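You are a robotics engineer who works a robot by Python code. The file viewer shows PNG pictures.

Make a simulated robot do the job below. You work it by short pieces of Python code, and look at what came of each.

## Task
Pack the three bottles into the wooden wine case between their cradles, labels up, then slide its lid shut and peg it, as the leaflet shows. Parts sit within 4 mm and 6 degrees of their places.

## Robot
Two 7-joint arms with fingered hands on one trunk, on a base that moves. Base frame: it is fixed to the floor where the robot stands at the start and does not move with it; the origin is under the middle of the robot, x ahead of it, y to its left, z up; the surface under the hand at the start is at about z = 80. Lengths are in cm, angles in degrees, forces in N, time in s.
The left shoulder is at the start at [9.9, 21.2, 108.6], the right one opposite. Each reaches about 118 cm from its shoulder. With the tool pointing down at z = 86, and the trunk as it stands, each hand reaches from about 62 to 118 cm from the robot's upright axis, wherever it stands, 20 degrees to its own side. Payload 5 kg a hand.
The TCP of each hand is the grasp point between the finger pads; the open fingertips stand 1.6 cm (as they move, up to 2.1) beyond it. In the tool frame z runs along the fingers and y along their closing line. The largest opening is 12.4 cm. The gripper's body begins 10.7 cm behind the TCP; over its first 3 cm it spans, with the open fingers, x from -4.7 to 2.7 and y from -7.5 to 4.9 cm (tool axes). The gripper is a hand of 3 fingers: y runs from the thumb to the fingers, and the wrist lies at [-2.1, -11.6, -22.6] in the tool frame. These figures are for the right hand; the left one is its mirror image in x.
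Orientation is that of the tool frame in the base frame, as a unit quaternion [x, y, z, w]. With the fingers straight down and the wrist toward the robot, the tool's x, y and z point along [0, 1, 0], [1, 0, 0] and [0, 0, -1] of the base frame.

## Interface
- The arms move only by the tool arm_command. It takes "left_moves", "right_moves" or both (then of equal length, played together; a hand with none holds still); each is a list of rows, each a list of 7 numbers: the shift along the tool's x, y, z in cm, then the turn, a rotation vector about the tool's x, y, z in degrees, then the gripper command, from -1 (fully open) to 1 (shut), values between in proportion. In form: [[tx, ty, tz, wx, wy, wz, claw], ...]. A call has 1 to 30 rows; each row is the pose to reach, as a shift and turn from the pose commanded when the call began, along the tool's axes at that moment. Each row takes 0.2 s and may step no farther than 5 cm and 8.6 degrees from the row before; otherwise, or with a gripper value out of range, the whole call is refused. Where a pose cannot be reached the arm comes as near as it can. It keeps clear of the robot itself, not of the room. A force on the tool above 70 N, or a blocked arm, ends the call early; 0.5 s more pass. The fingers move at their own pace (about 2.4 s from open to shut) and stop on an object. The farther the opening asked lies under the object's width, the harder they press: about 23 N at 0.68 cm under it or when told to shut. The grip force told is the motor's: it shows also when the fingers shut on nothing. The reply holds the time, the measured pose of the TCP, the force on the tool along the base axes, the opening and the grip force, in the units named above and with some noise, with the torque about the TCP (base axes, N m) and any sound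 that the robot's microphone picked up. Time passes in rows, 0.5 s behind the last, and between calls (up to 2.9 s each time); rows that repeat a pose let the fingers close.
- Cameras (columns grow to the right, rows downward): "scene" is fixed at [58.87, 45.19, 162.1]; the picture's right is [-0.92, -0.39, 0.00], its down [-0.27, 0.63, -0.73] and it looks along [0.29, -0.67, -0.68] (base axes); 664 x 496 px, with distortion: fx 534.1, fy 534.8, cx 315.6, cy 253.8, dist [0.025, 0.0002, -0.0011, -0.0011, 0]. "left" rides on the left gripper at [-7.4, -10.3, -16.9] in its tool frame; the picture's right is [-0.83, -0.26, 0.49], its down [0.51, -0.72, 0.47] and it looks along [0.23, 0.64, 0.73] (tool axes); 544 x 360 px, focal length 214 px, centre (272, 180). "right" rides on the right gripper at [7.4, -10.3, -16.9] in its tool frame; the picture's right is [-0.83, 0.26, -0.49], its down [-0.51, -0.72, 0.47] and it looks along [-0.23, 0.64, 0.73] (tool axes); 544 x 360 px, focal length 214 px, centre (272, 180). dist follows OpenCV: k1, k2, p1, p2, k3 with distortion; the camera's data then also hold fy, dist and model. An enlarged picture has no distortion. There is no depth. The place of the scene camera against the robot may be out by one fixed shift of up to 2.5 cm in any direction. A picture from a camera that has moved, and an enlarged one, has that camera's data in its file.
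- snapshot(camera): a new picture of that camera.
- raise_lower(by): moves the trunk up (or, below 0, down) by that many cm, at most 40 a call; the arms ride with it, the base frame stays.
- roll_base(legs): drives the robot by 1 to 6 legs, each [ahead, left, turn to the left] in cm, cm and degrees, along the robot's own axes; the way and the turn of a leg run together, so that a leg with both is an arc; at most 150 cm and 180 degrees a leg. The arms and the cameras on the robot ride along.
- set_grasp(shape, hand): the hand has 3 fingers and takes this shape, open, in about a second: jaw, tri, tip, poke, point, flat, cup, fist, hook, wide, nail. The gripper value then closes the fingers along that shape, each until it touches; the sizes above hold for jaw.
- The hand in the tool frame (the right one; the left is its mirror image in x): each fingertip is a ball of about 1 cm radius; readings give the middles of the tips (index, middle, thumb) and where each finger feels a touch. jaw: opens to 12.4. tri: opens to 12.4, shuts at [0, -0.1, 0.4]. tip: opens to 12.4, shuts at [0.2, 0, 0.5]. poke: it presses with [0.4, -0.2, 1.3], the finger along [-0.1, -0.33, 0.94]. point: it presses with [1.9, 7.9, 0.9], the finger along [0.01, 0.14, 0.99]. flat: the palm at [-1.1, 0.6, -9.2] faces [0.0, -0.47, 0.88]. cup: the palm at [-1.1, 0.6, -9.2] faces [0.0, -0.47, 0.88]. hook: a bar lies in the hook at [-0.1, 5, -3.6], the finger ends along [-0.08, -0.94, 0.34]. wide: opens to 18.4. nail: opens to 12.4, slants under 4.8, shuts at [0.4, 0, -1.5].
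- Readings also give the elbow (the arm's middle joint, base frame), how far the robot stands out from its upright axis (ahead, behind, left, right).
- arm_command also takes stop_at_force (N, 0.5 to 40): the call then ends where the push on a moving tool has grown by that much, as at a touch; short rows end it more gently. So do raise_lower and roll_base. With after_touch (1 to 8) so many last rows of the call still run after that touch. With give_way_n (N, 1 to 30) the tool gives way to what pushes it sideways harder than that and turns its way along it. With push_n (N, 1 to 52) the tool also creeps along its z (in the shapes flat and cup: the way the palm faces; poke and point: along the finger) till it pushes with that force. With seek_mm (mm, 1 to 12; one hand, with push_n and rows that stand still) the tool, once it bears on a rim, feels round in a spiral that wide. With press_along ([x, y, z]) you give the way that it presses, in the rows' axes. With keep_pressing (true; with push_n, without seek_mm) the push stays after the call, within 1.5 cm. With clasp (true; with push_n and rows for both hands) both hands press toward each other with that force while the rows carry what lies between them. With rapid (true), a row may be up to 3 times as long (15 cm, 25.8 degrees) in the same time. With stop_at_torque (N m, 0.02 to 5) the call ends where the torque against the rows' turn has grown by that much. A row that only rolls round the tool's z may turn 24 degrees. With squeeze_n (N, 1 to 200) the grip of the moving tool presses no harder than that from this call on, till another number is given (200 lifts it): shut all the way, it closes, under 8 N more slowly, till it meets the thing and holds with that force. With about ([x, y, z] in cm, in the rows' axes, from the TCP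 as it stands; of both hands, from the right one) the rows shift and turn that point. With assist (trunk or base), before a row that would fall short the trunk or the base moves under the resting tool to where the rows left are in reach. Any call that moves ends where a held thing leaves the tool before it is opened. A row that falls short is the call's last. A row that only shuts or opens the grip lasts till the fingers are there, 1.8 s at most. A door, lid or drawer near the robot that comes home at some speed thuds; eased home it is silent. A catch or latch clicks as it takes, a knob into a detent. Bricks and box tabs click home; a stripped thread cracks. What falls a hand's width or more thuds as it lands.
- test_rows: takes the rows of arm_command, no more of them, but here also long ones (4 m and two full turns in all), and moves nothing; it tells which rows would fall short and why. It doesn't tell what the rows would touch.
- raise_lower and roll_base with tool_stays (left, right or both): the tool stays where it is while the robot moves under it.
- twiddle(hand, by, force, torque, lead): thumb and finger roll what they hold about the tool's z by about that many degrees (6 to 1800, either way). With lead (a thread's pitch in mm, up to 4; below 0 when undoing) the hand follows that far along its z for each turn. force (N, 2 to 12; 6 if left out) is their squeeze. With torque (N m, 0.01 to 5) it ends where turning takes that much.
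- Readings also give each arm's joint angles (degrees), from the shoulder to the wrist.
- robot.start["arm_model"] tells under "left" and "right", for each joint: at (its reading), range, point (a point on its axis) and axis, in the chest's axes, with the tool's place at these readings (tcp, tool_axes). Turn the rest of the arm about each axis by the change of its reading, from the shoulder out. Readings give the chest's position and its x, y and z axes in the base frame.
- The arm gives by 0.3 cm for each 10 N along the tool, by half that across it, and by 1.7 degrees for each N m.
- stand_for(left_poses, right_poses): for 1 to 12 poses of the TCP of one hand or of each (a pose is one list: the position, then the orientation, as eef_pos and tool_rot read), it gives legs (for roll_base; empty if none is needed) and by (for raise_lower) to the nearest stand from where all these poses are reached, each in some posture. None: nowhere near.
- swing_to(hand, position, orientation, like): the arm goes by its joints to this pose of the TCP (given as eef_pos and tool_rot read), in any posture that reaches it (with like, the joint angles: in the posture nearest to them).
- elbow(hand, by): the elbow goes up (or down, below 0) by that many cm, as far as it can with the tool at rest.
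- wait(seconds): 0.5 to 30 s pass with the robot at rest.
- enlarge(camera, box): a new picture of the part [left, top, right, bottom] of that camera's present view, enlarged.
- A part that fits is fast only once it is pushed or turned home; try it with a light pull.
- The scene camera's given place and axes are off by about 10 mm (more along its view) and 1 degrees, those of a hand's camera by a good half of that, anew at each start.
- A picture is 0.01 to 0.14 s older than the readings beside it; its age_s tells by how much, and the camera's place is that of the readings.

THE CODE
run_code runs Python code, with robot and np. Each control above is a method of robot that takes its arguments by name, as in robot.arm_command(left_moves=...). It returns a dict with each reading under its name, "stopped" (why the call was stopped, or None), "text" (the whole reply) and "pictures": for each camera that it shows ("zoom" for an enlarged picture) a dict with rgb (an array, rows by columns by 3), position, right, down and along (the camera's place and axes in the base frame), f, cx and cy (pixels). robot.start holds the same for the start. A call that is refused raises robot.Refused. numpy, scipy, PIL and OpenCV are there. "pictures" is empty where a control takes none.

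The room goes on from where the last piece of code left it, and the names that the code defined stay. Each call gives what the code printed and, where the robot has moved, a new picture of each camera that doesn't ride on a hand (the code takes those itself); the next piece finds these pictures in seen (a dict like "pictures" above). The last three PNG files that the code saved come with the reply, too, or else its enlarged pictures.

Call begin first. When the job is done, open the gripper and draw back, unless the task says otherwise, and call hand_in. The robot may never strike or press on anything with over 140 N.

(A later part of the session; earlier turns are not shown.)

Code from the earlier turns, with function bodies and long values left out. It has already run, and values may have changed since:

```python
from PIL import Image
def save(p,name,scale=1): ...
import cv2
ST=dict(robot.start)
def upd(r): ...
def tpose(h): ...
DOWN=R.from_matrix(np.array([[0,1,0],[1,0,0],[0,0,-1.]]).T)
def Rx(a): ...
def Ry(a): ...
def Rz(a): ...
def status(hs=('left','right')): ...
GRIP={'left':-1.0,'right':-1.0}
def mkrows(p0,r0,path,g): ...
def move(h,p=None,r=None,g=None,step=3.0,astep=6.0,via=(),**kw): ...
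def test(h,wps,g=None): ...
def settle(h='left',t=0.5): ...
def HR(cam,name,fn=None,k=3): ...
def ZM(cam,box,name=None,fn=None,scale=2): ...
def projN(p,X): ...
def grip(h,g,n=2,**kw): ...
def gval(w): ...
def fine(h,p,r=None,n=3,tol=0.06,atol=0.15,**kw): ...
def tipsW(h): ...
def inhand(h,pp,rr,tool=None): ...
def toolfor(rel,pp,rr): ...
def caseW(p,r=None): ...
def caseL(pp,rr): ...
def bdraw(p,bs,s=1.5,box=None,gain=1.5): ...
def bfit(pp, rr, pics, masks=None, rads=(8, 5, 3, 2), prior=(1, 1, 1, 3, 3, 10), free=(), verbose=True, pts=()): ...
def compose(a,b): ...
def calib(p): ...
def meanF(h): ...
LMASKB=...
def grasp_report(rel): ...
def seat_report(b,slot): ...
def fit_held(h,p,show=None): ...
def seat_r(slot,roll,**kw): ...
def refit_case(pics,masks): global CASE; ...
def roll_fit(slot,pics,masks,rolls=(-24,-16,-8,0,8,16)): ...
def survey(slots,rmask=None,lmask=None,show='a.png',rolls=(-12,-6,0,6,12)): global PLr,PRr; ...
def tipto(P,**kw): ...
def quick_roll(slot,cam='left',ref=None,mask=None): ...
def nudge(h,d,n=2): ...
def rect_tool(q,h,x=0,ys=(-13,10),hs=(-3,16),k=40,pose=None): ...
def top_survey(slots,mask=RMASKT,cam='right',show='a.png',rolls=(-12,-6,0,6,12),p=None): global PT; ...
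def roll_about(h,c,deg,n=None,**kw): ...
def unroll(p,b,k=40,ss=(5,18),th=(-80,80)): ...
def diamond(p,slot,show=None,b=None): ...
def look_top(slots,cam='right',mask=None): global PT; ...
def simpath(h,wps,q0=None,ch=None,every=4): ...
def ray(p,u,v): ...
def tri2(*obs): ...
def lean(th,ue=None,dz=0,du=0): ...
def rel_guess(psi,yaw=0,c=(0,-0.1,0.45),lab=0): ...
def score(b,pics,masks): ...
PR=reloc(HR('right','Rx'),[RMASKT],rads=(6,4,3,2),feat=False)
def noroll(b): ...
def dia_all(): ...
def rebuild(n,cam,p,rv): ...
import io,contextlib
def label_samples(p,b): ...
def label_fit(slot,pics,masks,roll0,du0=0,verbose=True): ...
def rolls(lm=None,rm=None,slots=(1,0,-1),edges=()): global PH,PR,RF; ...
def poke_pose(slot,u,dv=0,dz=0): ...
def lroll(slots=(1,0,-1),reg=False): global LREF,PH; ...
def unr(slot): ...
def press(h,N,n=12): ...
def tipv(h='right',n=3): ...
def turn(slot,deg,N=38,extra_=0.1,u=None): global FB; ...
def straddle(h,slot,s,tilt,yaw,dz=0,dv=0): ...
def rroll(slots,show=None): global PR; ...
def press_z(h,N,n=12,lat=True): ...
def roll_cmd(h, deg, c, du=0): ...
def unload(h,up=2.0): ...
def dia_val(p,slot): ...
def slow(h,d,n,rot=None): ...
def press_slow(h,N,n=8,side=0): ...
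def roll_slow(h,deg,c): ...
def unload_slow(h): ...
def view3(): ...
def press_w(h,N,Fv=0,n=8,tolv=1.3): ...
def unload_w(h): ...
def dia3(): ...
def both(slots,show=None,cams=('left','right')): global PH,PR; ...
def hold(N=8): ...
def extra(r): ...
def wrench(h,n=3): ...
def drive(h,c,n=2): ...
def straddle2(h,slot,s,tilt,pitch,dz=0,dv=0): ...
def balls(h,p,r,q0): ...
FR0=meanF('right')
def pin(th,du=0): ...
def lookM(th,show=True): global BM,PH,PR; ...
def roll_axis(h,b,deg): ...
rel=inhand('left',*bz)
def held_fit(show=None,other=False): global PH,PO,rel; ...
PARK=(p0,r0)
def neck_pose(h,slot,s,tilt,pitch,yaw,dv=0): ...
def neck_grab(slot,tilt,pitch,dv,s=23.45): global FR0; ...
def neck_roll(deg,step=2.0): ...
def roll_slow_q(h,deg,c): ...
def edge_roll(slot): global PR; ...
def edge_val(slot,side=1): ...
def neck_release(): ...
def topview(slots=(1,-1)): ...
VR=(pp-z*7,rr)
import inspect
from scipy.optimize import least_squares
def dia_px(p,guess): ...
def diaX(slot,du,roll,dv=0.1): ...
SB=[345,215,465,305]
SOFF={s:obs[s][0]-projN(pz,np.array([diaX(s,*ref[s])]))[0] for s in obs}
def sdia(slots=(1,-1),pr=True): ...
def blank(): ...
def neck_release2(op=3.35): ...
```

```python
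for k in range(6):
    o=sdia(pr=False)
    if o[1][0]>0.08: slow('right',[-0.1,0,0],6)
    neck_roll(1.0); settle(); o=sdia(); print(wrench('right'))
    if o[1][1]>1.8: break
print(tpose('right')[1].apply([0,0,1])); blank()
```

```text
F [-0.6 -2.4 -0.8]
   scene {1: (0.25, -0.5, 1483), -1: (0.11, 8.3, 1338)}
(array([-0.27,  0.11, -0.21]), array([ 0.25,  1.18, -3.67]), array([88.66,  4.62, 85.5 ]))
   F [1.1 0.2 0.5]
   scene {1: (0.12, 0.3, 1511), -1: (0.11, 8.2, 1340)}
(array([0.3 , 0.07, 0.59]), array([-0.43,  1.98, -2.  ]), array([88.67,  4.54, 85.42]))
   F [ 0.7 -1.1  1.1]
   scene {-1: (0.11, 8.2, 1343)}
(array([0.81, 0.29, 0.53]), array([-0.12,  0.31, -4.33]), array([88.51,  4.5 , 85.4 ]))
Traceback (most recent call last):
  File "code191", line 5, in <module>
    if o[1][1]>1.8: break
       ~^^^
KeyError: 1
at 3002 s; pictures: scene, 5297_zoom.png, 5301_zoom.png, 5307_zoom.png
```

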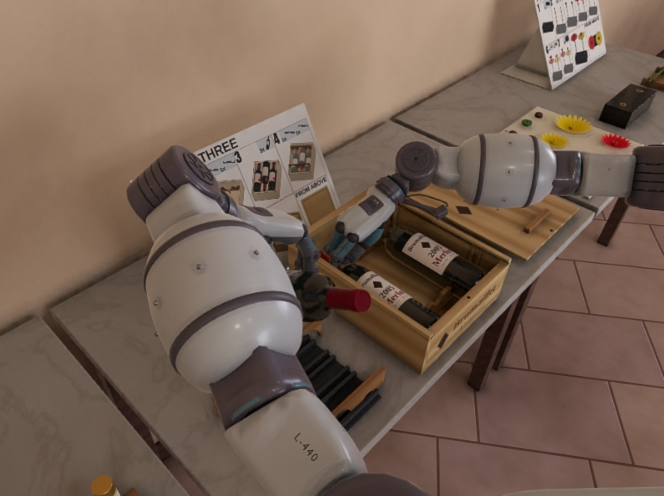

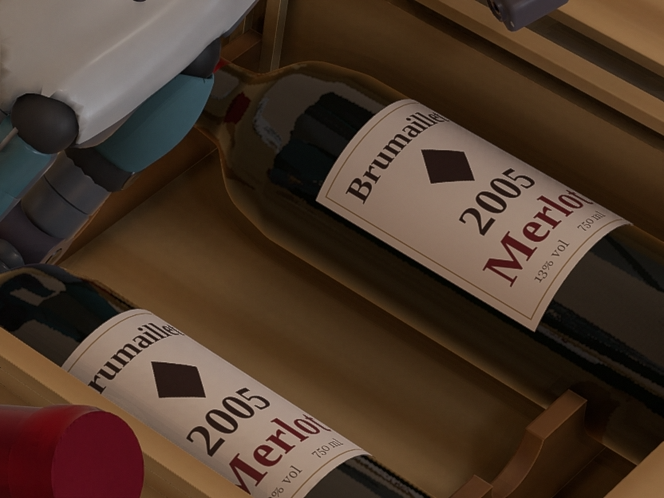

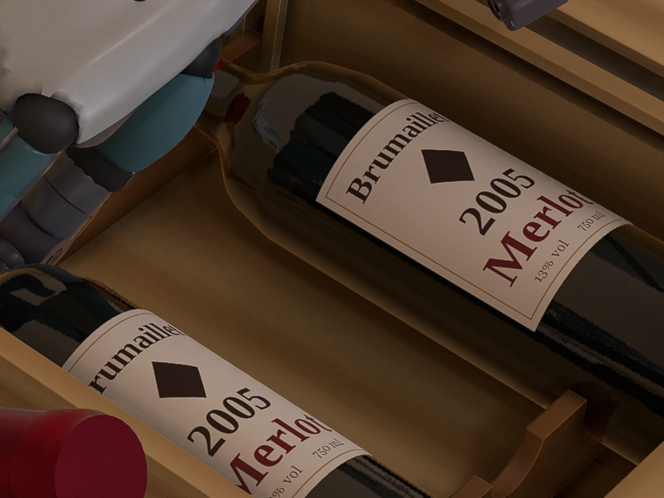

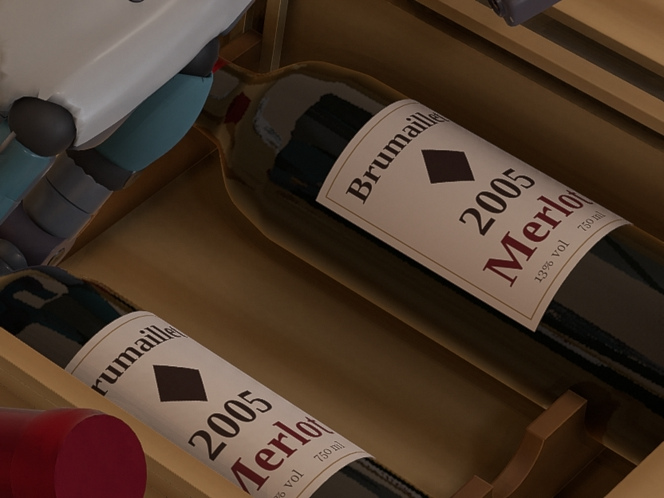

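```python
src=inspect.getsource(dia_px).replace('600<st[j,4]<1500','600<st[j,4]<1900'); exec(src)
o=sdia(); im=edge_roll(1); print(edge_val(1)); save(PR,'a.png',0.6); blank()
print(tpose('right')[1].apply([0,0,1]))
```

```text
scene {1: (-0.09, 1.6, 1551), -1: (0.11, 8.1, 1339)}
3.57220978712202
[ 0.19  0.4  -0.9 ]
at 3011 s; pictures: scene, a.png, z.png
```

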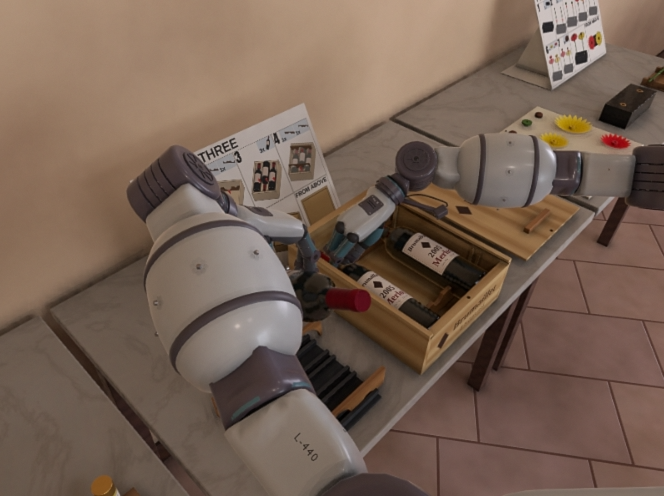

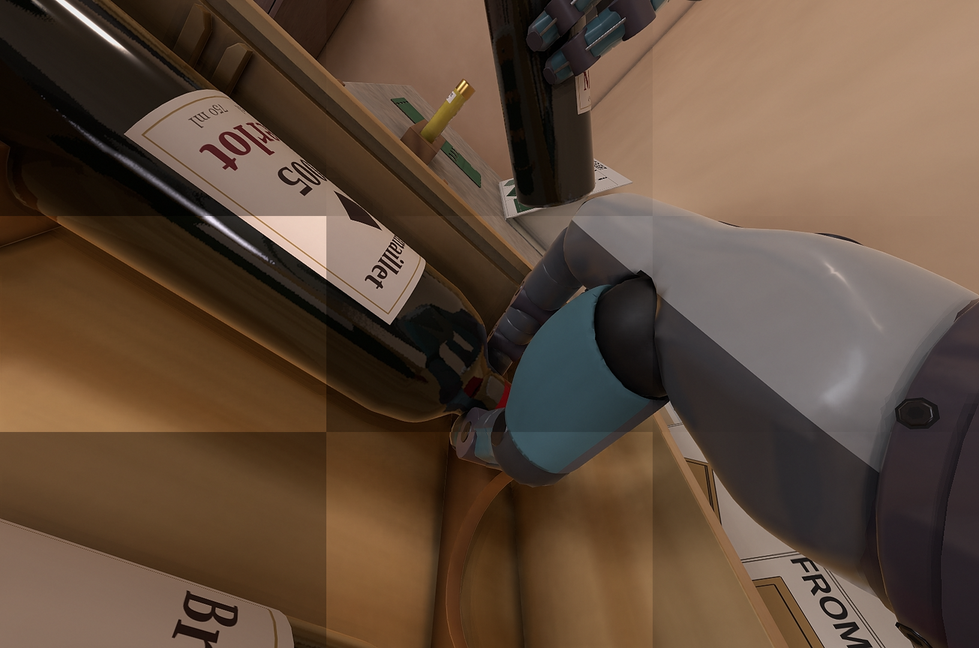

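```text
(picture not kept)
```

```python
neck_release2()
move('right',VR[0]+[0,2,5],VR[1],via=[(np.array([86,-3,97]),Ry(-11)*Rz(90)*DOWN)],stop_at_force=4)
move('right',*VR,step=1,stop_at_force=3); settle(); o=both((-1,1),cams=('right',)); sdia(); blank()
```

```text
right opening 2.25 grip 7.8 tips [[0.25, 2.09, 0.46], [-1.26, -0.29, -7.1], [0.1, -2.29, 0.4]] 
   scene {1: (-0.09, -0.9, 1513), -1: (0.11, 8.1, 1338)}
right opening 2.38 grip 2.5 tips [[0.22, 2.19, 0.61], [-1.25, -0.41, -6.59], [0.08, -2.42, 0.32]] 
   scene {1: (-0.05, 0.9, 1542), -1: (0.11, 8.1, 1339)}
right opening 3.33 grip 0.1 tips [[0.14, 2.57, 0.51], [-1.13, -0.56, -5.65], [-0.03, -2.83, 0.33]] 
  released [ 0.55 -0.19 -0.02] None
   scene {1: (-0.04, 2.4, 1560), -1: (0.11, 8.0, 1335)}
   scene {1: (-0.04, 2.4, 1562), -1: (0.11, 8.0, 1335)}
right opening 3.46 grip 0.1 tips [[0.16, 2.75, 0.49], [-1.13, -0.56, -5.65], [-0.03, -2.83, 0.33]] 
    diamond [[0.02, 10.4, 2.41]]
  slot -1 du 0.11 | dv body 0.04 neck 0.04 | dz body -0.26 neck 0.00 | roll 9.0 [112] med 0.21
    diamond [[-0.14, 4.33, 2.45]]
  slot  1 du -0.08 | dv body 0.13 neck 0.03 | dz body -0.15 neck -0.14 | roll 5.1 [73] med 0.34
   scene {1: (-0.04, 2.4, 1562), -1: (0.11, 8.0, 1337)}
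at 3030 s; pictures: scene, z.png
```

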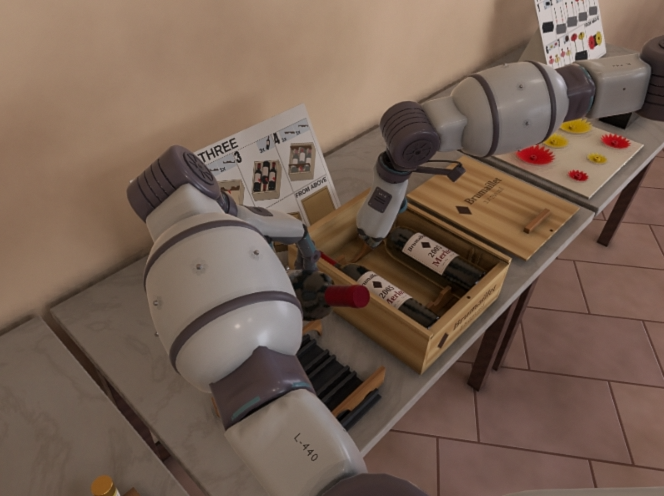

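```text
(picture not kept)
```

```python
import os,glob
fs=sorted(glob.glob('pics/*zoom.png'),key=lambda f:int(os.path.basename(f).split('_')[0]))
fs=[f for f in fs if int(os.path.basename(f).split('_')[0])>=5000]
sc=[f for f in fs if Image.open(f).size==(664,498) or Image.open(f).size[0]==664]
print(len(fs),len(sc),Image.open(sc[0]).size if sc else None,[os.path.basename(f)[:4] for f in sc])
```

```text
101 55 (664, 498) ['5005', '5006', '5007', '5008', '5009', '5011', '5013', '5030', '5035', '5042', '5049', '5066', '5070', '5074', '5076', '5078', '5080', '5083', '5086', '5121', '5125', '5133', '5140', '5147', '5154', '5161', '5167', '5169', '5171', '5174', '5177', '5218', '5224', '5228', '5233', '5238', '5242', '5247', '5251', '5258', '5264', '5270', '5277', '5282', '5288', '5292', '5297', '5301', '5307', '5312', '5326', '5328', '5331', '5334', '5349']
at 3030 s; pictures: none, as the robot has not moved
```

```python
def G(f): return np.asarray(Image.open(f).convert('RGB')).astype('float32').mean(-1)
g0=G('pics/5349_zoom.png'); Image.open('pics/5349_zoom.png').resize((1328,996)).save('a.png')
def track(g,g0,box):
    x0,y0,x1,y1=box; t=g0[y0:y1,x0:x1]; m=12; s=g[max(y0-m,0):y1+m,x0-m:x1+m]
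    r=cv2.matchTemplate(s,t,cv2.TM_CCOEFF_NORMED); j,i=np.unravel_index(r.argmax(),r.shape)
    if min(i,j)==0 or j==r.shape[0]-1 or i==r.shape[1]-1 or r.max()<0.9: return np.array([np.nan,np.nan])
    sub=lambda a,b,c:0.5*(a-c)/(a-2*b+c)
    return np.array([i+sub(*r[j,i-1:i+2])-m,j+sub(*r[j-1:j+2,i])-(y0-max(y0-m,0))])
pz=ZM('scene',SB); X0=caseW([-10,-3,5])[0]; J=np.array([(projN(pz,np.array([X0+d]))-projN(pz,np.array([X0])))[0] for d in np.eye(3)]).T; print(J)
Ji=np.linalg.inv(J[:,:2])
for f in sc:
    g=G(f); o=[]
    for b in [(520,385,600,450),(60,105,175,200),(235,14,300,60)]:
        o.append(Ji@track(g,g0,b))
    pf=dict(pz); pf['rgb']=np.asarray(Image.open(f).convert('RGB')); rr_=[]
    for s in (1,-1):
        d=dia_px(pf,projN(pz,np.array([diaX(s,0,0)]))[0]+SOFF[s]); rr_.append(least_squares(lambda y:projN(pz,np.array([diaX(s,y[0],y[1])]))[0]+SOFF[s]-d[0],[0,0]).x)
    print(f[5:9],'near',o[0].round(2),'far',o[1].round(2),'rib',o[2].round(2),'L',rr_[0].round(2),'R',rr_[1].round(2))
```

```text
[[-20.44 -34.65  -9.44]
 [-32.86  33.67  -9.23]]
5005 near [-0.03  0.03] far [nan nan] rib [nan nan] L [  0.03 -10.  ] R [0.08 2.6 ]
5006 near [-0.03  0.03] far [nan nan] rib [nan nan] L [  0.03 -10.  ] R [0.08 2.6 ]
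5007 near [-0.03  0.03] far [nan nan] rib [nan nan] L [  0.03 -10.  ] R [0.08 2.6 ]
5008 near [-0.03  0.03] far [nan nan] rib [nan nan] L [  0.03 -10.  ] R [0.08 2.6 ]
5009 near [-0.03  0.03] far [nan nan] rib [nan nan] L [  0.03 -10.  ] R [0.08 2.6 ]
5011 near [-0.03  0.03] far [nan nan] rib [nan nan] L [  0.03 -10.  ] R [0.08 2.6 ]
5013 near [-0.03  0.03] far [nan nan] rib [nan nan] L [  0.03 -10.  ] R [0.08 2.6 ]
5030 near [-0.06  0.03] far [nan nan] rib [nan nan] L [  0.02 -10.11] R [-0.01  4.02]
5035 near [-0.06  0.03] far [nan nan] rib [nan nan] L [  0.02 -10.15] R [-0.04  4.  ]
5042 near [-0.05  0.  ] far [nan nan] rib [nan nan] L [  0.03 -10.14] R [-0.12  2.37]
5049 near [-0.05 -0.02] far [nan nan] rib [nan nan] L [  0.02 -10.06] R [-0.17  0.33]
5066 near [-0.04 -0.03] far [nan nan] rib [nan nan] L [  0.03 -10.27] R [-0.11 -0.15]
5070 near [-0.02 -0.02] far [nan nan] rib [nan nan] L [  0.03 -10.36] R [ 0.02 -0.13]
5074 near [-0. -0.] far [nan nan] rib [nan nan] L [  0.04 -10.44] R [0.12 0.46]
5076 near [0.   0.03] far [nan nan] rib [nan nan] L [  0.04 -10.45] R [0.16 2.2 ]
5078 near [0.   0.03] far [nan nan] rib [nan nan] L [  0.04 -10.47] R [0.2  2.07]
5080 near [0.   0.01] far [nan nan] rib [nan nan] L [  0.04 -10.5 ] R [0.21 0.74]
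5083 near [0.   0.05] far [nan nan] rib [nan nan] L [  0.05 -10.47] R [0.23 3.77]
5086 near [0.   0.04] far [nan nan] rib [nan nan] L [  0.05 -10.55] R [0.22 3.74]
5121 near [-0.    0.05] far [nan nan] rib [nan nan] L [  0.04 -10.41] R [0.22 4.27]
5125 near [-0.    0.05] far [nan nan] rib [nan nan] L [  0.04 -10.4 ] R [0.21 4.26]
5133 near [-0.01  0.01] far [nan nan] rib [nan nan] L [  0.04 -10.44] R [0.12 2.49]
5140 near [-0.01 -0.01] far [nan nan] rib [nan nan] L [  0.04 -10.45] R [0.09 0.91]
5147 near [-0.   -0.01] far [nan nan] rib [nan nan] L [  0.04 -10.43] R [0.05 0.27]
5154 near [-0.   -0.01] far [nan nan] rib [nan nan] L [  0.04 -10.43] R [ 0.05 -1.09]
5161 near [-0.   -0.01] far [nan nan] rib [nan nan] L [  0.04 -10.43] R [ 0.14 -2.22]
5167 near [-0.01 -0.01] far [nan nan] rib [nan nan] L [  0.04 -10.42] R [ 0.12 -2.27]
5169 near [-0.   -0.01] far [nan nan] rib [nan nan] L [  0.04 -10.44] R [ 0.12 -2.48]
5171 near [-0. -0.] far [nan nan] rib [nan nan] L [  0.04 -10.44] R [ 0.12 -2.17]
5174 near [-0.    0.03] far [nan nan] rib [nan nan] L [  0.04 -10.51] R [0.12 1.14]
5177 near [-0.    0.03] far [nan nan] rib [nan nan] L [  0.04 -10.51] R [0.12 1.15]
5218 near [-0.01  0.03] far [nan nan] rib [nan nan] L [ -0.03 -10.52] R [0.11 3.52]
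5224 near [-0.01  0.03] far [nan nan] rib [nan nan] L [-0.04 -9.85] R [0.11 3.53]
5228 near [-0.02  0.03] far [nan nan] rib [nan nan] L [-0.05 -8.91] R [0.11 3.55]
5233 near [-0.02  0.03] far [nan nan] rib [nan nan] L [-0.08 -7.81] R [0.11 3.51]
5238 near [-0.02  0.03] far [nan nan] rib [nan nan] L [-0.08 -7.07] R [0.11 3.56]
5242 near [-0.01  0.03] far [nan nan] rib [nan nan] L [-0.08 -6.33] R [0.11 3.6 ]
5247 near [-0.01  0.03] far [nan nan] rib [nan nan] L [-0.06 -6.45] R [0.12 3.5 ]
5251 near [-0.01  0.03] far [nan nan] rib [nan nan] L [-0.05 -6.28] R [0.12 3.51]
5258 near [-0.01  0.03] far [nan nan] rib [nan nan] L [-0.04 -6.  ] R [0.12 3.54]
5264 near [-0.    0.03] far [nan nan] rib [nan nan] L [-0.   -5.65] R [0.13 3.51]
5270 near [-0.    0.03] far [nan nan] rib [nan nan] L [ 0.   -5.64] R [0.13 3.51]
5277 near [0.01 0.03] far [nan nan] rib [nan nan] L [ 0.28 -3.08] R [0.12 4.53]
5282 near [0.02 0.02] far [nan nan] rib [nan nan] L [ 0.3  -2.31] R [0.12 7.92]
5288 near [0.01 0.02] far [nan nan] rib [nan nan] L [ 0.25 -0.54] R [0.11 8.29]
5292 near [0.01 0.01] far [nan nan] rib [nan nan] L [ 0.25 -0.6 ] R [0.12 8.26]
5297 near [0. 0.] far [nan nan] rib [nan nan] L [0.12 0.31] R [0.11 8.19]
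5301 near [0. 0.] far [nan nan] rib [nan nan] L [0.1 0.1] R [0.11 8.18]
5307 near [-0.01  0.  ] far [nan nan] rib [nan nan] L [-0.03  1.64] R [0.11 8.21]
5312 near [-0.01 -0.  ] far [nan nan] rib [nan nan] L [-0.09  1.65] R [0.11 8.14]
5326 near [-0.01 -0.  ] far [nan nan] rib [nan nan] L [-0.09 -0.89] R [0.11 8.08]
5328 near [-0.  0.] far [nan nan] rib [nan nan] L [-0.05  0.95] R [0.11 8.06]
5331 near [-0. -0.] far [nan nan] rib [nan nan] L [-0.04  2.4 ] R [0.11 8.  ]
5334 near [-0. -0.] far [nan nan] rib [nan nan] L [-0.04  2.42] R [0.11 8.  ]
5349 near [-0. -0.] far [ 0. -0.] rib [-0. -0.] L [-0.04  2.41] R [0.11 8.03]
at 3030 s; pictures: a.png
```

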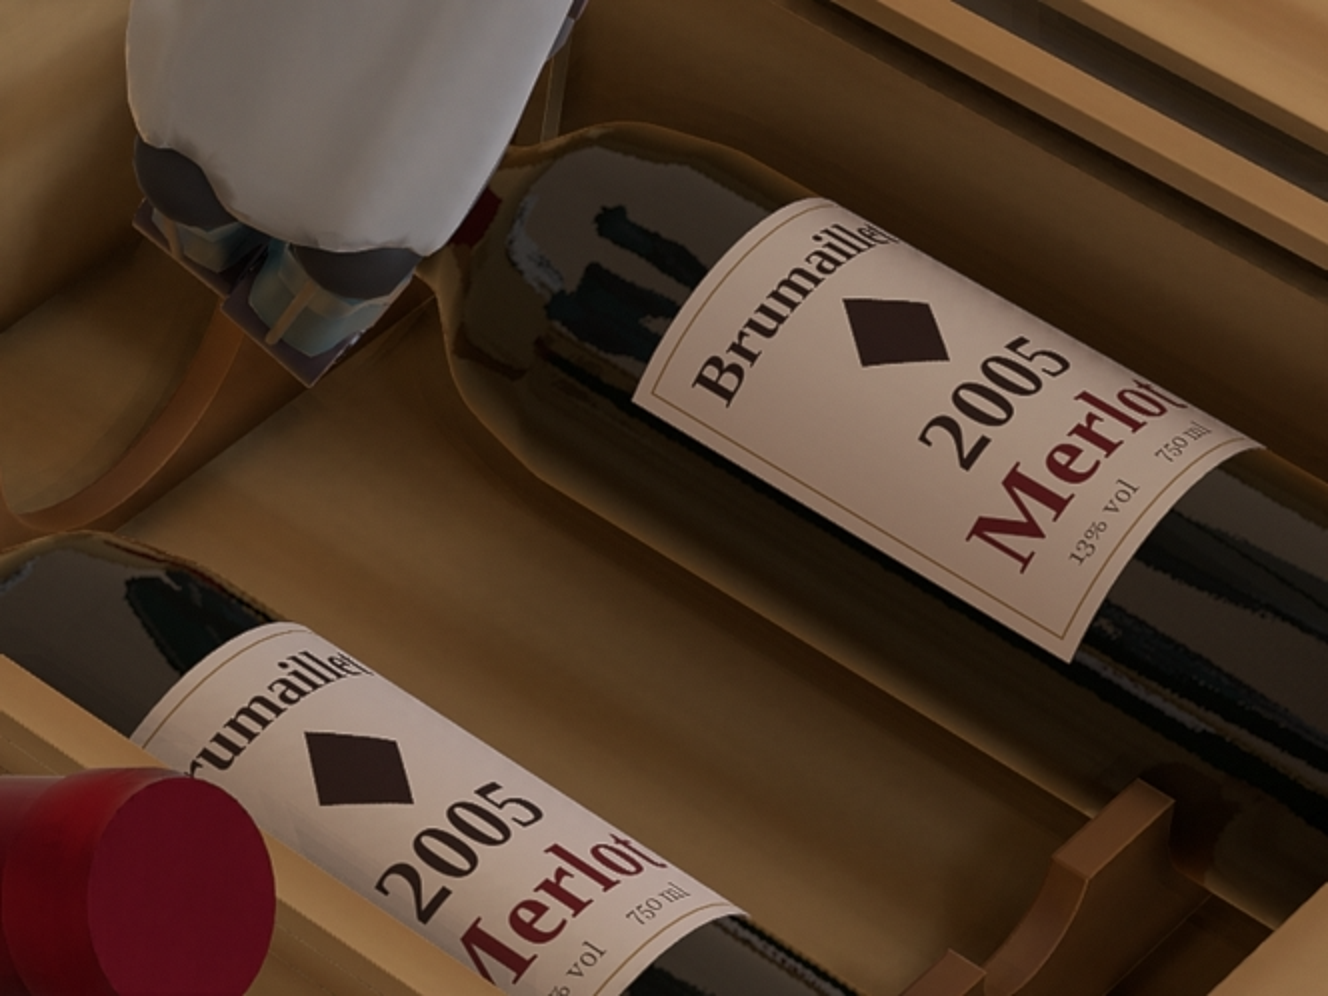

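```python
def neck_grab2(slot,tilt,pitch,dv,s=23.45):
    global FR0
    pp,rr=neck_pose('right',slot,s,tilt,pitch,90,dv=dv); z=rr.apply([0,0,1])
    move('right',pp-z*3.5,rr,step=1.5,astep=4,stop_at_force=4); fine('right',pp-z*3.5,rr); FR0=meanF('right')
    move('right',pp,rr,step=0.5,stop_at_force=2.5); print(meanF('right')-FR0,ST['right_touch'])
    if ST['stopped']: return False
    fine('right',pp,rr); sdia()
    for sq in (2,8,200):
        with contextlib.redirect_stdout(io.StringIO()): grip('right',1,7 if sq==2 else 5,squeeze_n=sq)
        F_=meanF('right')-FR0; print('   ',sq,F_); sdia()
        for i in range(2):
            if np.linalg.norm(F_[1:])<1.3: break
            slow('right',np.clip(F_*[0,0.04,0.025],-.1,.1),4); F_=meanF('right')-FR0; print('   ',F_); sdia()
    return True
move('right',VR[0]+[0,1,2],VR[1],stop_at_force=4)
ok=neck_grab2(-1,36,18,0.06); blank()
```

```text
[-0.33 -0.14 -0.15] None
   scene {1: (-0.04, 2.4, 1564), -1: (0.11, 8.0, 1334)}
    2 [-0.   -0.45  0.65]
   scene {1: (-0.04, 3.1, 1576), -1: (0.11, 8.2, 1341)}
    8 [-0.48 -2.43  0.52]
   scene {1: (-0.04, 3.2, 1574), -1: (0.11, 8.2, 1339)}
    [-0.42 -0.51  0.06]
   scene {1: (-0.04, 3.1, 1577), -1: (0.11, 8.1, 1338)}
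    200 [ 1.72 -1.23  0.44]
   scene {1: (-0.04, 3.1, 1574), -1: (0.09, 8.2, 1337)}
    [ 0.3   0.54 -0.15]
   scene {1: (-0.04, 3.1, 1575), -1: (0.1, 8.1, 1335)}
at 3051 s; pictures: scene, z.png
```

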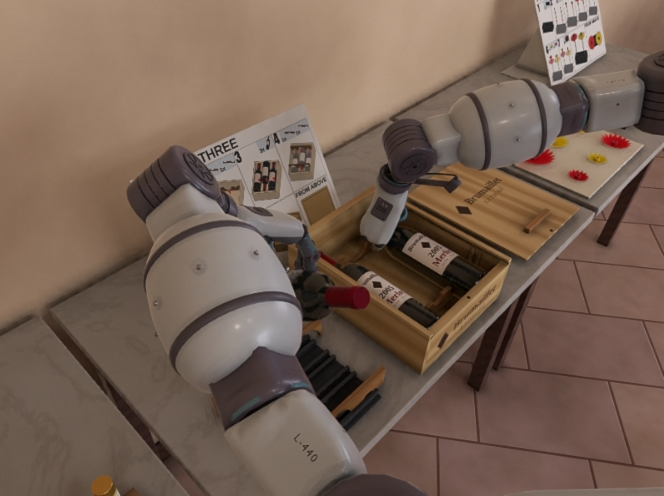

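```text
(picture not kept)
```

```python
def roll_fine(deg,n=8):
    tp=tipsW('right'); c=(tp[0]+tp[2])/2; p0,r0=tpose('right')
    rows=mkrows(p0,r0,[(c+Rx(-deg*t).apply(p0-c),Rx(-deg*t)*r0) for t in list(np.arange(1,n+1)/n)+[1]],GRIP['right'])
    r=upd(robot.arm_command(right_moves=rows)); extra(r)
for k in range(9):
    roll_fine(-1.0); w=wrench('right'); o=sdia(); print('      ',(w[0]).round(1),w[1].round(0))
    if o[-1][1]<3: break
print(tpose('right')[1].apply([0,0,1])); blank()
```

```text
scene {1: (-0.04, 3.1, 1575), -1: (0.09, 7.8, 1338)}
       [ 1.4 -0.9  0.4] [-2. -3.  0.]
   scene {1: (-0.04, 3.1, 1577), -1: (0.1, 6.2, 1316)}
       [-0.6  0.8  0.1] [-4. -2. -1.]
   scene {1: (-0.04, 3.1, 1575), -1: (0.08, 6.2, 1313)}
       [ 2.3 -1.4  1. ] [-9. -2.  2.]
   scene {1: (-0.04, 3.2, 1578), -1: (0.09, 5.4, 1303)}
       [ 0.3 -2.7  0.5] [-12.   3.   5.]
   scene {1: (-0.04, 3.2, 1577), -1: (0.09, 4.2, 1288)}
       [ 0.2 -0.4  0. ] [-10.   3.   1.]
   scene {1: (-0.05, 3.2, 1577), -1: (0.07, 4.0, 1285)}
       [ 1.9 -1.6  1.4] [-14.  -0.   1.]
   scene {1: (-0.05, 3.2, 1578), -1: (0.06, 3.7, 1281)}
       [ 2.3 -0.6  0.5] [-16.  -1.  -1.]
   scene {1: (-0.04, 3.3, 1578), -1: (0.08, 3.0, 1260)}
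       [ 0.3 -0.2 -0. ] [-17.  -1.   3.]
   scene {1: (-0.05, 3.3, 1579), -1: (0.06, 1.9, 1246)}
       [ 2.3 -1.2  2.6] [-19.  -1.   0.]
[ 0.31 -0.44 -0.84]
at 3085 s; pictures: scene, z.png
```

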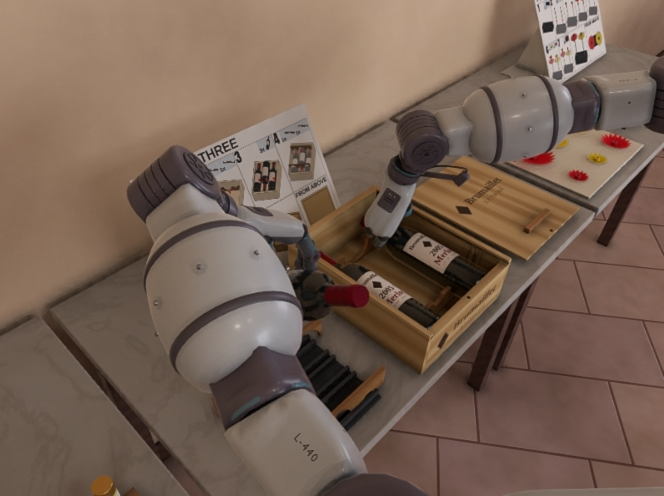

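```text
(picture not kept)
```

```python
slow('right',[0.05,-0.03,0.04],5); w=wrench('right'); o=sdia(); print('      ',(w[0]).round(1),w[1].round(0))
for k in range(6):
    if o[-1][1]<-0.8: break
    roll_fine(-0.5,6); w=wrench('right'); o=sdia(); print('      ',(w[0]).round(1),w[1].round(0))
for k in range(3): settle('right',1.0); sdia()
print(tpose('right')[1].apply([0,0,1])); blank()
```

```text
scene {1: (-0.04, 3.4, 1579), -1: (0.07, 1.8, 1245)}
       [ 1.  -0.9  0.2] [-19.   1.   3.]
   scene {1: (-0.05, 6.5, 1649), -1: (0.08, -0.7, 1181)}
       [ 0.2 -0.1 -0.2] [-2.  3.  7.]
   scene {1: (-0.06, 8.2, 1681), -1: (0.06, -1.5, 1170)}
       [ 0.2  0.1 -0.1] [-1. -2.  1.]
   scene {1: (-0.06, 8.3, 1682), -1: (0.06, -1.5, 1171)}
   scene {1: (-0.07, 8.3, 1683), -1: (0.05, -1.5, 1172)}
   scene {1: (-0.07, 8.3, 1682), -1: (0.06, -1.6, 1166)}
[ 0.3  -0.42 -0.86]
at 3104 s; pictures: scene, z.png
```

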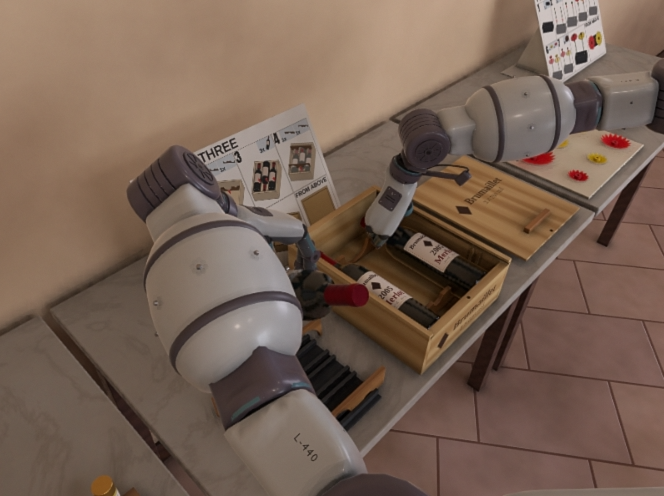

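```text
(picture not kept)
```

```python
neck_release2(); blank()
import linecache
ks=[k for k in linecache.cache if re.fullmatch(r'code\d+',k)] if 're' in globals() else [k for k in linecache.cache if k.startswith('code')]
ks=sorted(ks,key=lambda k:int(k[4:])); print(len(ks),ks[:3],ks[-3:])
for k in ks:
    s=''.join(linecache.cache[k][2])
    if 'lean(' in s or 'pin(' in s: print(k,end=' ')
```

```text
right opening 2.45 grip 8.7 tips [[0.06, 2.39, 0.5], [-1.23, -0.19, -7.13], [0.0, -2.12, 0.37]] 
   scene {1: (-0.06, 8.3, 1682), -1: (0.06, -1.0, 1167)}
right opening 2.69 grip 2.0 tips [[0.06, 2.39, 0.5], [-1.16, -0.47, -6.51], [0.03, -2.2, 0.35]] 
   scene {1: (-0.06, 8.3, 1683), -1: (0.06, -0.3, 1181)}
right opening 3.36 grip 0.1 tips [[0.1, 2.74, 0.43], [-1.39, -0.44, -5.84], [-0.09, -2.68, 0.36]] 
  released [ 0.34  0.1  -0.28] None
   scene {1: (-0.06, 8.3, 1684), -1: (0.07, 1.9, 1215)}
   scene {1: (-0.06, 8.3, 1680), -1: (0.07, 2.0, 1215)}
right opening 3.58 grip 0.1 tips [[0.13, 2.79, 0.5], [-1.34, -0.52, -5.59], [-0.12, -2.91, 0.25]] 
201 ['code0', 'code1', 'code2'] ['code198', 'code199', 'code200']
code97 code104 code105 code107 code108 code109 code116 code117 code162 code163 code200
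at 3119 s; pictures: scene, z.png
```

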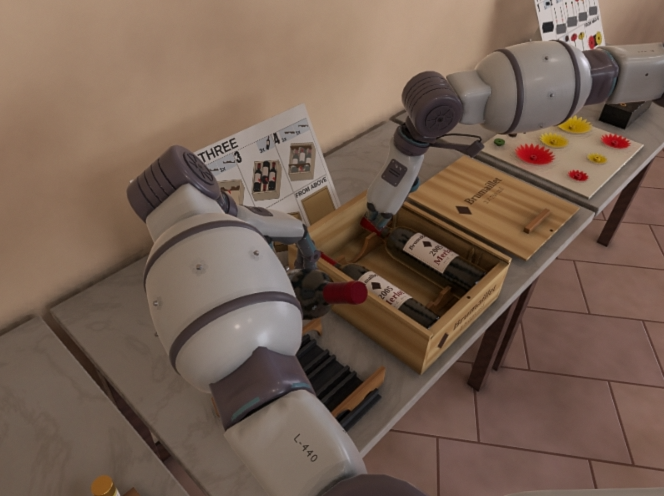

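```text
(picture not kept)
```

```python
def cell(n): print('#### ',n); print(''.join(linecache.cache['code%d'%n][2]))
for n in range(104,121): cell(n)
```

```text
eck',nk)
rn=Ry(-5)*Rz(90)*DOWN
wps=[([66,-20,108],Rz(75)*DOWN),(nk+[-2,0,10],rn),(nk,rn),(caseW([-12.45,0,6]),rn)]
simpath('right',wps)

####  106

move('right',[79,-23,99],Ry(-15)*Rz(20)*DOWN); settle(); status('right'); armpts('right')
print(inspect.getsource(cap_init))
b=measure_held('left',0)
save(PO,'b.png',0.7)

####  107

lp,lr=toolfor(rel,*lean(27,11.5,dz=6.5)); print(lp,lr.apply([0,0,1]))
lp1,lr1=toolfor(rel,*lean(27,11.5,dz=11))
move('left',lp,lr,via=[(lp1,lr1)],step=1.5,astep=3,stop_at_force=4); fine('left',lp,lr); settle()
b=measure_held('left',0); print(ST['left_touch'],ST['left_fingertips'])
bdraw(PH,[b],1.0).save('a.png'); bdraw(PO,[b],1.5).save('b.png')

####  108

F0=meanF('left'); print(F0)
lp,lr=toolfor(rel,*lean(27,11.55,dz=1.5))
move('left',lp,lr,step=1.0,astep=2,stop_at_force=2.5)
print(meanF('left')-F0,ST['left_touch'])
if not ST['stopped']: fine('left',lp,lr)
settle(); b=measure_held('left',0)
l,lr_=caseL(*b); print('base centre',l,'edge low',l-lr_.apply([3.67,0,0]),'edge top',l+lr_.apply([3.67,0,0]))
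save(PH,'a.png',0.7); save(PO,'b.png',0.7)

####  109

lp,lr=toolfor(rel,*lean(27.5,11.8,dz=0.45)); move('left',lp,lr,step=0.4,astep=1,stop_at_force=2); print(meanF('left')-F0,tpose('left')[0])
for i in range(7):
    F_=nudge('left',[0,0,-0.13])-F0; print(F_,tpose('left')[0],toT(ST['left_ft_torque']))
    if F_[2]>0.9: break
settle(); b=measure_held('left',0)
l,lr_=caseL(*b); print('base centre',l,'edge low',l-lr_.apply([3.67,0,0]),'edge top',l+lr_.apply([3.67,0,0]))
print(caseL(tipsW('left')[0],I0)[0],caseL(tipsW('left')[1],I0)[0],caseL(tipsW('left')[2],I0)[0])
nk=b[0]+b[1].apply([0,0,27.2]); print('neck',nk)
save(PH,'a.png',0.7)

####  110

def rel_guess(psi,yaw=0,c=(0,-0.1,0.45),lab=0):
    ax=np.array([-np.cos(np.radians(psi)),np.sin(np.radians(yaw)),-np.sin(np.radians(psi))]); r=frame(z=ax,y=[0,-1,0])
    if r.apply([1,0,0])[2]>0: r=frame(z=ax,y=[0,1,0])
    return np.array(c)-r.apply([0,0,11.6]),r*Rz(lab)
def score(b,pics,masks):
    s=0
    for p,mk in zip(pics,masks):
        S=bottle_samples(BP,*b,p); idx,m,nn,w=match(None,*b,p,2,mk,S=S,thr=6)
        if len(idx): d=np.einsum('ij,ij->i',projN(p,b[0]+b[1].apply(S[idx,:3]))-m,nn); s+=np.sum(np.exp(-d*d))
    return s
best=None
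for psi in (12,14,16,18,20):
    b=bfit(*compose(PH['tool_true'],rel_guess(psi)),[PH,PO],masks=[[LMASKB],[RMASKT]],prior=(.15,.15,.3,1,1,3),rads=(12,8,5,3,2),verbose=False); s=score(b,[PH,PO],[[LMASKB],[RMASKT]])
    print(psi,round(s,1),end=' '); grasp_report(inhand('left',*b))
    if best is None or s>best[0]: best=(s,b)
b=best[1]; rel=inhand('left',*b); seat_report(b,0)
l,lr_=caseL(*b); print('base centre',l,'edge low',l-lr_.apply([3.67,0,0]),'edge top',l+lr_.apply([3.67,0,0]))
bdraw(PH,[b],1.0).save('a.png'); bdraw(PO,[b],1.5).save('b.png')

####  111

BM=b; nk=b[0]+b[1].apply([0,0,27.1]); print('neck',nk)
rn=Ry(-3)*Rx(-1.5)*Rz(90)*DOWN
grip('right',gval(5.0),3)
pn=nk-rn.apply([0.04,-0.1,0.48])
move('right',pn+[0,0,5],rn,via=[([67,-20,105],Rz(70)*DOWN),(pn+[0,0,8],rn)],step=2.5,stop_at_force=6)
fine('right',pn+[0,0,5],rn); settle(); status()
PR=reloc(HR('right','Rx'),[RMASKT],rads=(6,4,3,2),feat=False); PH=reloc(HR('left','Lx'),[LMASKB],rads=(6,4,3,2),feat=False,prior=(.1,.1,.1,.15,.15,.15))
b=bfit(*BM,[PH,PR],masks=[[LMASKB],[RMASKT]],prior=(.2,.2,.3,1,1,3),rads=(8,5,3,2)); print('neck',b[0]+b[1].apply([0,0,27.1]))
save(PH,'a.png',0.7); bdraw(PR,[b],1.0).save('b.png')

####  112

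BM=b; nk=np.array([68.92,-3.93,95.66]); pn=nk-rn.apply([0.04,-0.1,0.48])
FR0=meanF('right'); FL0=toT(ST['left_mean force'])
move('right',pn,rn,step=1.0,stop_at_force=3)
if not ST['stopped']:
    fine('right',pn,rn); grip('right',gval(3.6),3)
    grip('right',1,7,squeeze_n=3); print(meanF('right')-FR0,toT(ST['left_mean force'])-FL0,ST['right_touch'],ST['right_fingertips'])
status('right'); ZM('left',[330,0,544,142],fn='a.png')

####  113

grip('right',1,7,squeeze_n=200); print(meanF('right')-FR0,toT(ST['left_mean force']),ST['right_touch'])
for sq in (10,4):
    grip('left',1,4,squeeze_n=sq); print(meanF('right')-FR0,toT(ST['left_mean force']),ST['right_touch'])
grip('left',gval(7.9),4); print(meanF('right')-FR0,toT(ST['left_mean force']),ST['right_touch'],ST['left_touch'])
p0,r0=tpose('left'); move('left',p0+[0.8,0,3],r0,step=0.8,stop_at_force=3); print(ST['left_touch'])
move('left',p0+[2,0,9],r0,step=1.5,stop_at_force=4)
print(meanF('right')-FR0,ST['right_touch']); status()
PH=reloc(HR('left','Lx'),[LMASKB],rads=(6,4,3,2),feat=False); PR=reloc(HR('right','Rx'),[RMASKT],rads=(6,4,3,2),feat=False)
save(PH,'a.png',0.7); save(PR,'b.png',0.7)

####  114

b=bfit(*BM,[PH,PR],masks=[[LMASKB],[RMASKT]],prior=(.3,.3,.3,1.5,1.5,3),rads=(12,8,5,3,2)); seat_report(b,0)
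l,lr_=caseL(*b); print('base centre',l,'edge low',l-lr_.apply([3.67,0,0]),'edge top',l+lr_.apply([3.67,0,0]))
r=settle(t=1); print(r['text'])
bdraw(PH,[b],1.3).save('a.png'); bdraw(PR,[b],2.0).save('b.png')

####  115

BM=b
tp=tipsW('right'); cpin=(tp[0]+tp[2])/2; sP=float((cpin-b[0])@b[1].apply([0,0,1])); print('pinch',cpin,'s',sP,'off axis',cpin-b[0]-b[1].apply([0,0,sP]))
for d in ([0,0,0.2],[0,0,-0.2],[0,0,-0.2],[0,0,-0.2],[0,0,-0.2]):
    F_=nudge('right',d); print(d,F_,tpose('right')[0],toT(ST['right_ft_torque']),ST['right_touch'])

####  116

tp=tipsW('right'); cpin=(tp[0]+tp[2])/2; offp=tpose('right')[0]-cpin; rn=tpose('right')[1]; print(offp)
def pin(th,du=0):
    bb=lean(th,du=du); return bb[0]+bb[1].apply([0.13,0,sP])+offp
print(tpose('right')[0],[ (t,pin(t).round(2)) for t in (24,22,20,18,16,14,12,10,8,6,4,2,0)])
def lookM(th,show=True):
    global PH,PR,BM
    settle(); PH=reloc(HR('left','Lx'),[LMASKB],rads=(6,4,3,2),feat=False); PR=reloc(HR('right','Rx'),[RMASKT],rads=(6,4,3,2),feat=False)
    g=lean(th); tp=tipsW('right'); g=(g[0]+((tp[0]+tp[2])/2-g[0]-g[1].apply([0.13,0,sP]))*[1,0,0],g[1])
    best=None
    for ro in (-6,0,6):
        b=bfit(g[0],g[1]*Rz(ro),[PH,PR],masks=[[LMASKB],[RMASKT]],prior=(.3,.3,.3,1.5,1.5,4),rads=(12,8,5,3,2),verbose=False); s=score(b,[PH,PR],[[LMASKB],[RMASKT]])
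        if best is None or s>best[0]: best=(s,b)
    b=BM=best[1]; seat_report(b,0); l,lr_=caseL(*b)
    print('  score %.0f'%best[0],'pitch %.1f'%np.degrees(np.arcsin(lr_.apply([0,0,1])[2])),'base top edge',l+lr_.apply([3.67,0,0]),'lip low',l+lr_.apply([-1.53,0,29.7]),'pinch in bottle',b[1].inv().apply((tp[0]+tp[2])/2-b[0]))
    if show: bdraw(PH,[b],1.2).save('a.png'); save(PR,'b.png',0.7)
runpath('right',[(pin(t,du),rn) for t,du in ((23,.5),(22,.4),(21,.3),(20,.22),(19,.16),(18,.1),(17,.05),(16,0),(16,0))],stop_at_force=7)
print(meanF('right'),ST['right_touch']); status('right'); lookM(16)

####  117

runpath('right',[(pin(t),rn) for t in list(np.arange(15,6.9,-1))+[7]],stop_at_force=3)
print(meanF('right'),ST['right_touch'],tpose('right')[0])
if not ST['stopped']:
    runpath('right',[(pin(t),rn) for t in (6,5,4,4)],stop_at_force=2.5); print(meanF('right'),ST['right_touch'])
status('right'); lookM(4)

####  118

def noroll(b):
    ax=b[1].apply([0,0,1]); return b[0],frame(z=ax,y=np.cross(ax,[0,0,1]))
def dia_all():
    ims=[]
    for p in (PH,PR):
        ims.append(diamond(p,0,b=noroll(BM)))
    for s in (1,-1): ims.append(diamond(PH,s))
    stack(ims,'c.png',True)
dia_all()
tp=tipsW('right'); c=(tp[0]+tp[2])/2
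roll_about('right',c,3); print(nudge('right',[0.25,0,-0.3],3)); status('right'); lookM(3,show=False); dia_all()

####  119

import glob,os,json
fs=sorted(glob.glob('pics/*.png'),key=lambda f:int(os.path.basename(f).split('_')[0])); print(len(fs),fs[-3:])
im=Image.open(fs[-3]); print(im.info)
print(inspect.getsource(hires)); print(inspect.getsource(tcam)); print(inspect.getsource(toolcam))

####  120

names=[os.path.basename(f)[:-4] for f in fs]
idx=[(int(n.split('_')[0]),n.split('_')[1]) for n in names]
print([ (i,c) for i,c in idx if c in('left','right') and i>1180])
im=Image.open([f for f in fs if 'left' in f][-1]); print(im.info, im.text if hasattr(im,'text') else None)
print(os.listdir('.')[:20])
at 3119 s; pictures: none, as the robot has not moved
```

```python
grip('right',gval(5.0),3,squeeze_n=200)
p0,r0=tpose('right'); print(p0)
move('right',[79,-23,100],Ry(-15)*Rz(20)*DOWN,via=[(np.array([84,-12,101]),Ry(-15)*Rz(75)*DOWN)],stop_at_force=6); settle()
b=held_fit(); print(PARK[0],(PARK[1]*DOWN.inv()).as_rotvec(degrees=True))
lp,lr=toolfor(rel,*lean(27,11.5,dz=6.5)); lp1,lr1=toolfor(rel,*lean(27,11.5,dz=11)); print(lp,lp1,(lr*DOWN.inv()).as_rotvec(degrees=True),tpose('left')[0])
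test('left',[(lp1,lr1),(lp,lr)]); blank()
```

```text
right opening 4.93 grip 0.0 tips [[0.04, 3.45, 0.52], [-1.28, -0.36, -5.66], [-0.03, -3.51, 0.4]] 
[85.85 -7.89 94.  ]
  score 24  in hand: s=11.6 point [-0.06 -0.04  0.42] axis*57 [-51.53   0.68 -25.06] label angle 4.7
[82.37 -3.5  99.19] [ -7.8    7.3  -89.21]
[82.71 -3.6  96.35] [ 82.71  -3.6  100.85] [  2.18   3.92 -92.44] [ 79.87  26.06 101.14]
every row is in reach
left fingertips at the last pose, as now bent (base frame): [[73.3, -37.2, 95.5], [75.5, -38.2, 95.5], [77.5, -29.8, 96.2]]
at 3130 s; pictures: scene, z.png
```

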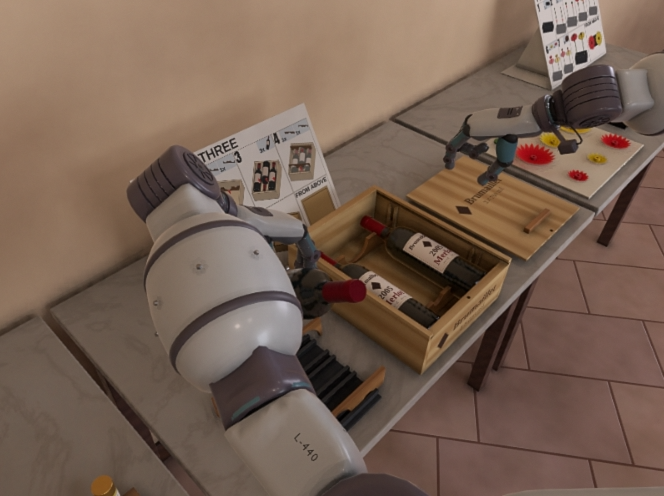

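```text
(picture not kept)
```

```python
settle(); PH=HR('left','Lx'); pics=[PH]; mk=[[LMASKB]]; tool=PH['tool']; best=None
for psi in range(20,50,3):
  for cz in (0.45,):
    g=compose(tool,rel_guess(psi,c=(0,-0.08,cz)))
    b=bfit(*g,pics,masks=mk,prior=(.2,.15,.3,1.2,1.2,3),rads=(12,8,5,3,2),verbose=False); s=score(b,pics,mk)
    print(psi,round(s),end=' '); grasp_report(inhand('left',*b))
    if best is None or s>best[0]: best=(s,b)
bdraw(PH,[best[1]],1.0).save('a.png'); status('left'); print(ST['left_touch'],ST['left_fingertips'])
```

```text
20 9   in hand: s=11.6 point [ 0.17 -0.02  0.38] axis*57 [-53.49  -1.44 -20.5 ] label angle 0.7
23 9   in hand: s=11.6 point [ 0.15 -0.1   0.33] axis*57 [-52.76   0.6  -22.35] label angle 4.0
26 37   in hand: s=11.6 point [ 0.12 -0.06  0.48] axis*57 [-50.42  -0.86 -27.2 ] label angle 4.6
29 37   in hand: s=11.6 point [ 0.11 -0.05  0.5 ] axis*57 [-50.36  -0.84 -27.33] label angle -0.7
32 27   in hand: s=11.6 point [-0.14  0.    0.57] axis*57 [-48.59  -1.08 -30.35] label angle -0.6
35 12   in hand: s=11.6 point [-0.13 -0.16  0.42] axis*57 [-47.14   0.64 -32.57] label angle 1.4
38 9   in hand: s=11.6 point [-0.09 -0.11  0.45] axis*57 [-45.13   0.17 -35.31] label angle 2.8
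41 8   in hand: s=11.6 point [-0.03 -0.2   0.32] axis*57 [-43.     0.4  -37.87] label angle -1.9
44 12   in hand: s=11.6 point [-0.02 -0.13  0.45] axis*57 [-40.74   0.25 -40.29] label angle 0.5
47 11   in hand: s=11.6 point [-0.05 -0.01  0.62] axis*57 [-39.18   0.34 -41.81] label angle -1.0
left p [ 79.87  26.06 101.13] rv/DOWN [ -7.87   7.2  -89.33] F [  0.07  -0.72 -12.2 ] T [-0.04  0.04 -0.03] open 6.09 grip 23.2
    q [88.1, 43.5, -53.1, 70.3, 104.7, -94.8, -62.0] elbow [ 43.41  48.81 115.69]
[[-0.73, 3.3, 0.4], [1.35, 3.25, 0.77], [-0.06, -3.82, 0.51]] [[-0.79, 4.02, 0.5], [1.63, 4.0, 0.53], [0.01, -4.53, 0.45]]
at 3131 s; pictures: scene, a.png
```

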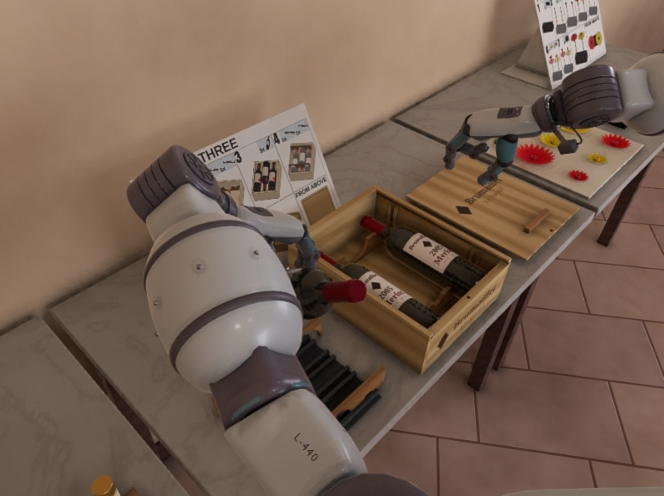

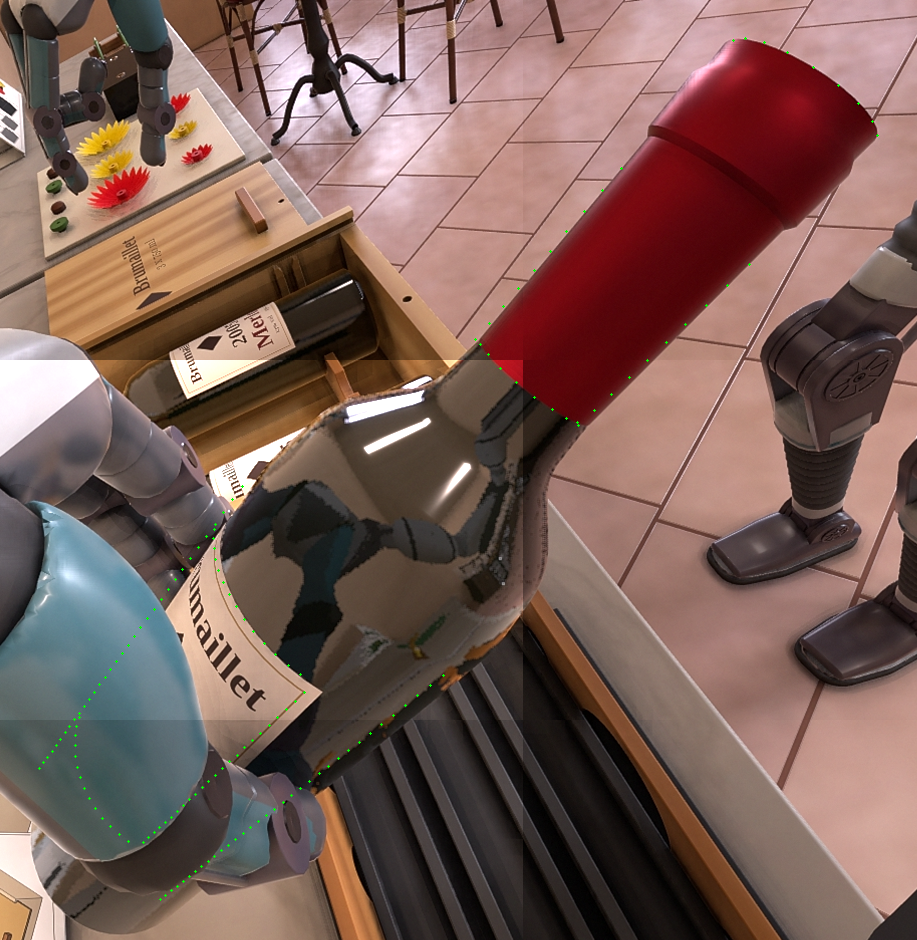

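```python
b=bfit(*compose(tool,rel_guess(28.5,yaw=-0.85,c=(0.11,-0.05,0.5))),pics,masks=mk,prior=(.2,.15,.3,1.2,1.2,3),rads=(8,5,3,2),verbose=False)
rel=inhand('left',*b); grasp_report(rel)
rel=rel_guess(28.5,yaw=-0.85,c=(0.11,-0.05,0.5),lab=0)
lp,lr=toolfor(rel,*lean(27,11.5,dz=6.5)); lp1,lr1=toolfor(rel,*lean(27,11.5,dz=12)); print(lp1,(lr*DOWN.inv()).as_rotvec(degrees=True))
p0,r0=tpose('left')
move('left',lp,lr,via=[(p0+[0,0,1.5],r0),(lp1,lr1)],step=1.5,astep=3,stop_at_force=4); fine('left',lp,lr); 
b=held_fit('a.png',other=True); seat_report(b,0)
l,lr_=caseL(*b); print('base centre',l,'edge low',l-lr_.apply([3.67,0,0]),'edge top',l+lr_.apply([3.67,0,0]))
bdraw(PO,[b],0.8).save('b.png'); blank()
```

```text
in hand: s=11.6 point [ 0.09 -0.03  0.54] axis*57 [-50.27  -1.   -27.48] label angle -0.9
[ 82.52  -3.59 101.93] [  1.49  -0.86 -89.04]
  score 84  in hand: s=11.6 point [0.02 0.05 0.67] axis*57 [-47.83  -0.93 -31.53] label angle 2.7
  slot 0 du -0.15 | body dv -0.09 dz 6.97 | neck dv -0.03 dz 17.98 | roll (label toward +V) 3.2
base centre [12.43 -0.1   9.63] edge low [10.49 -0.28  6.52] edge top [14.38  0.07 12.73]
at 3148 s; pictures: scene, a.png, b.png, z.png
```

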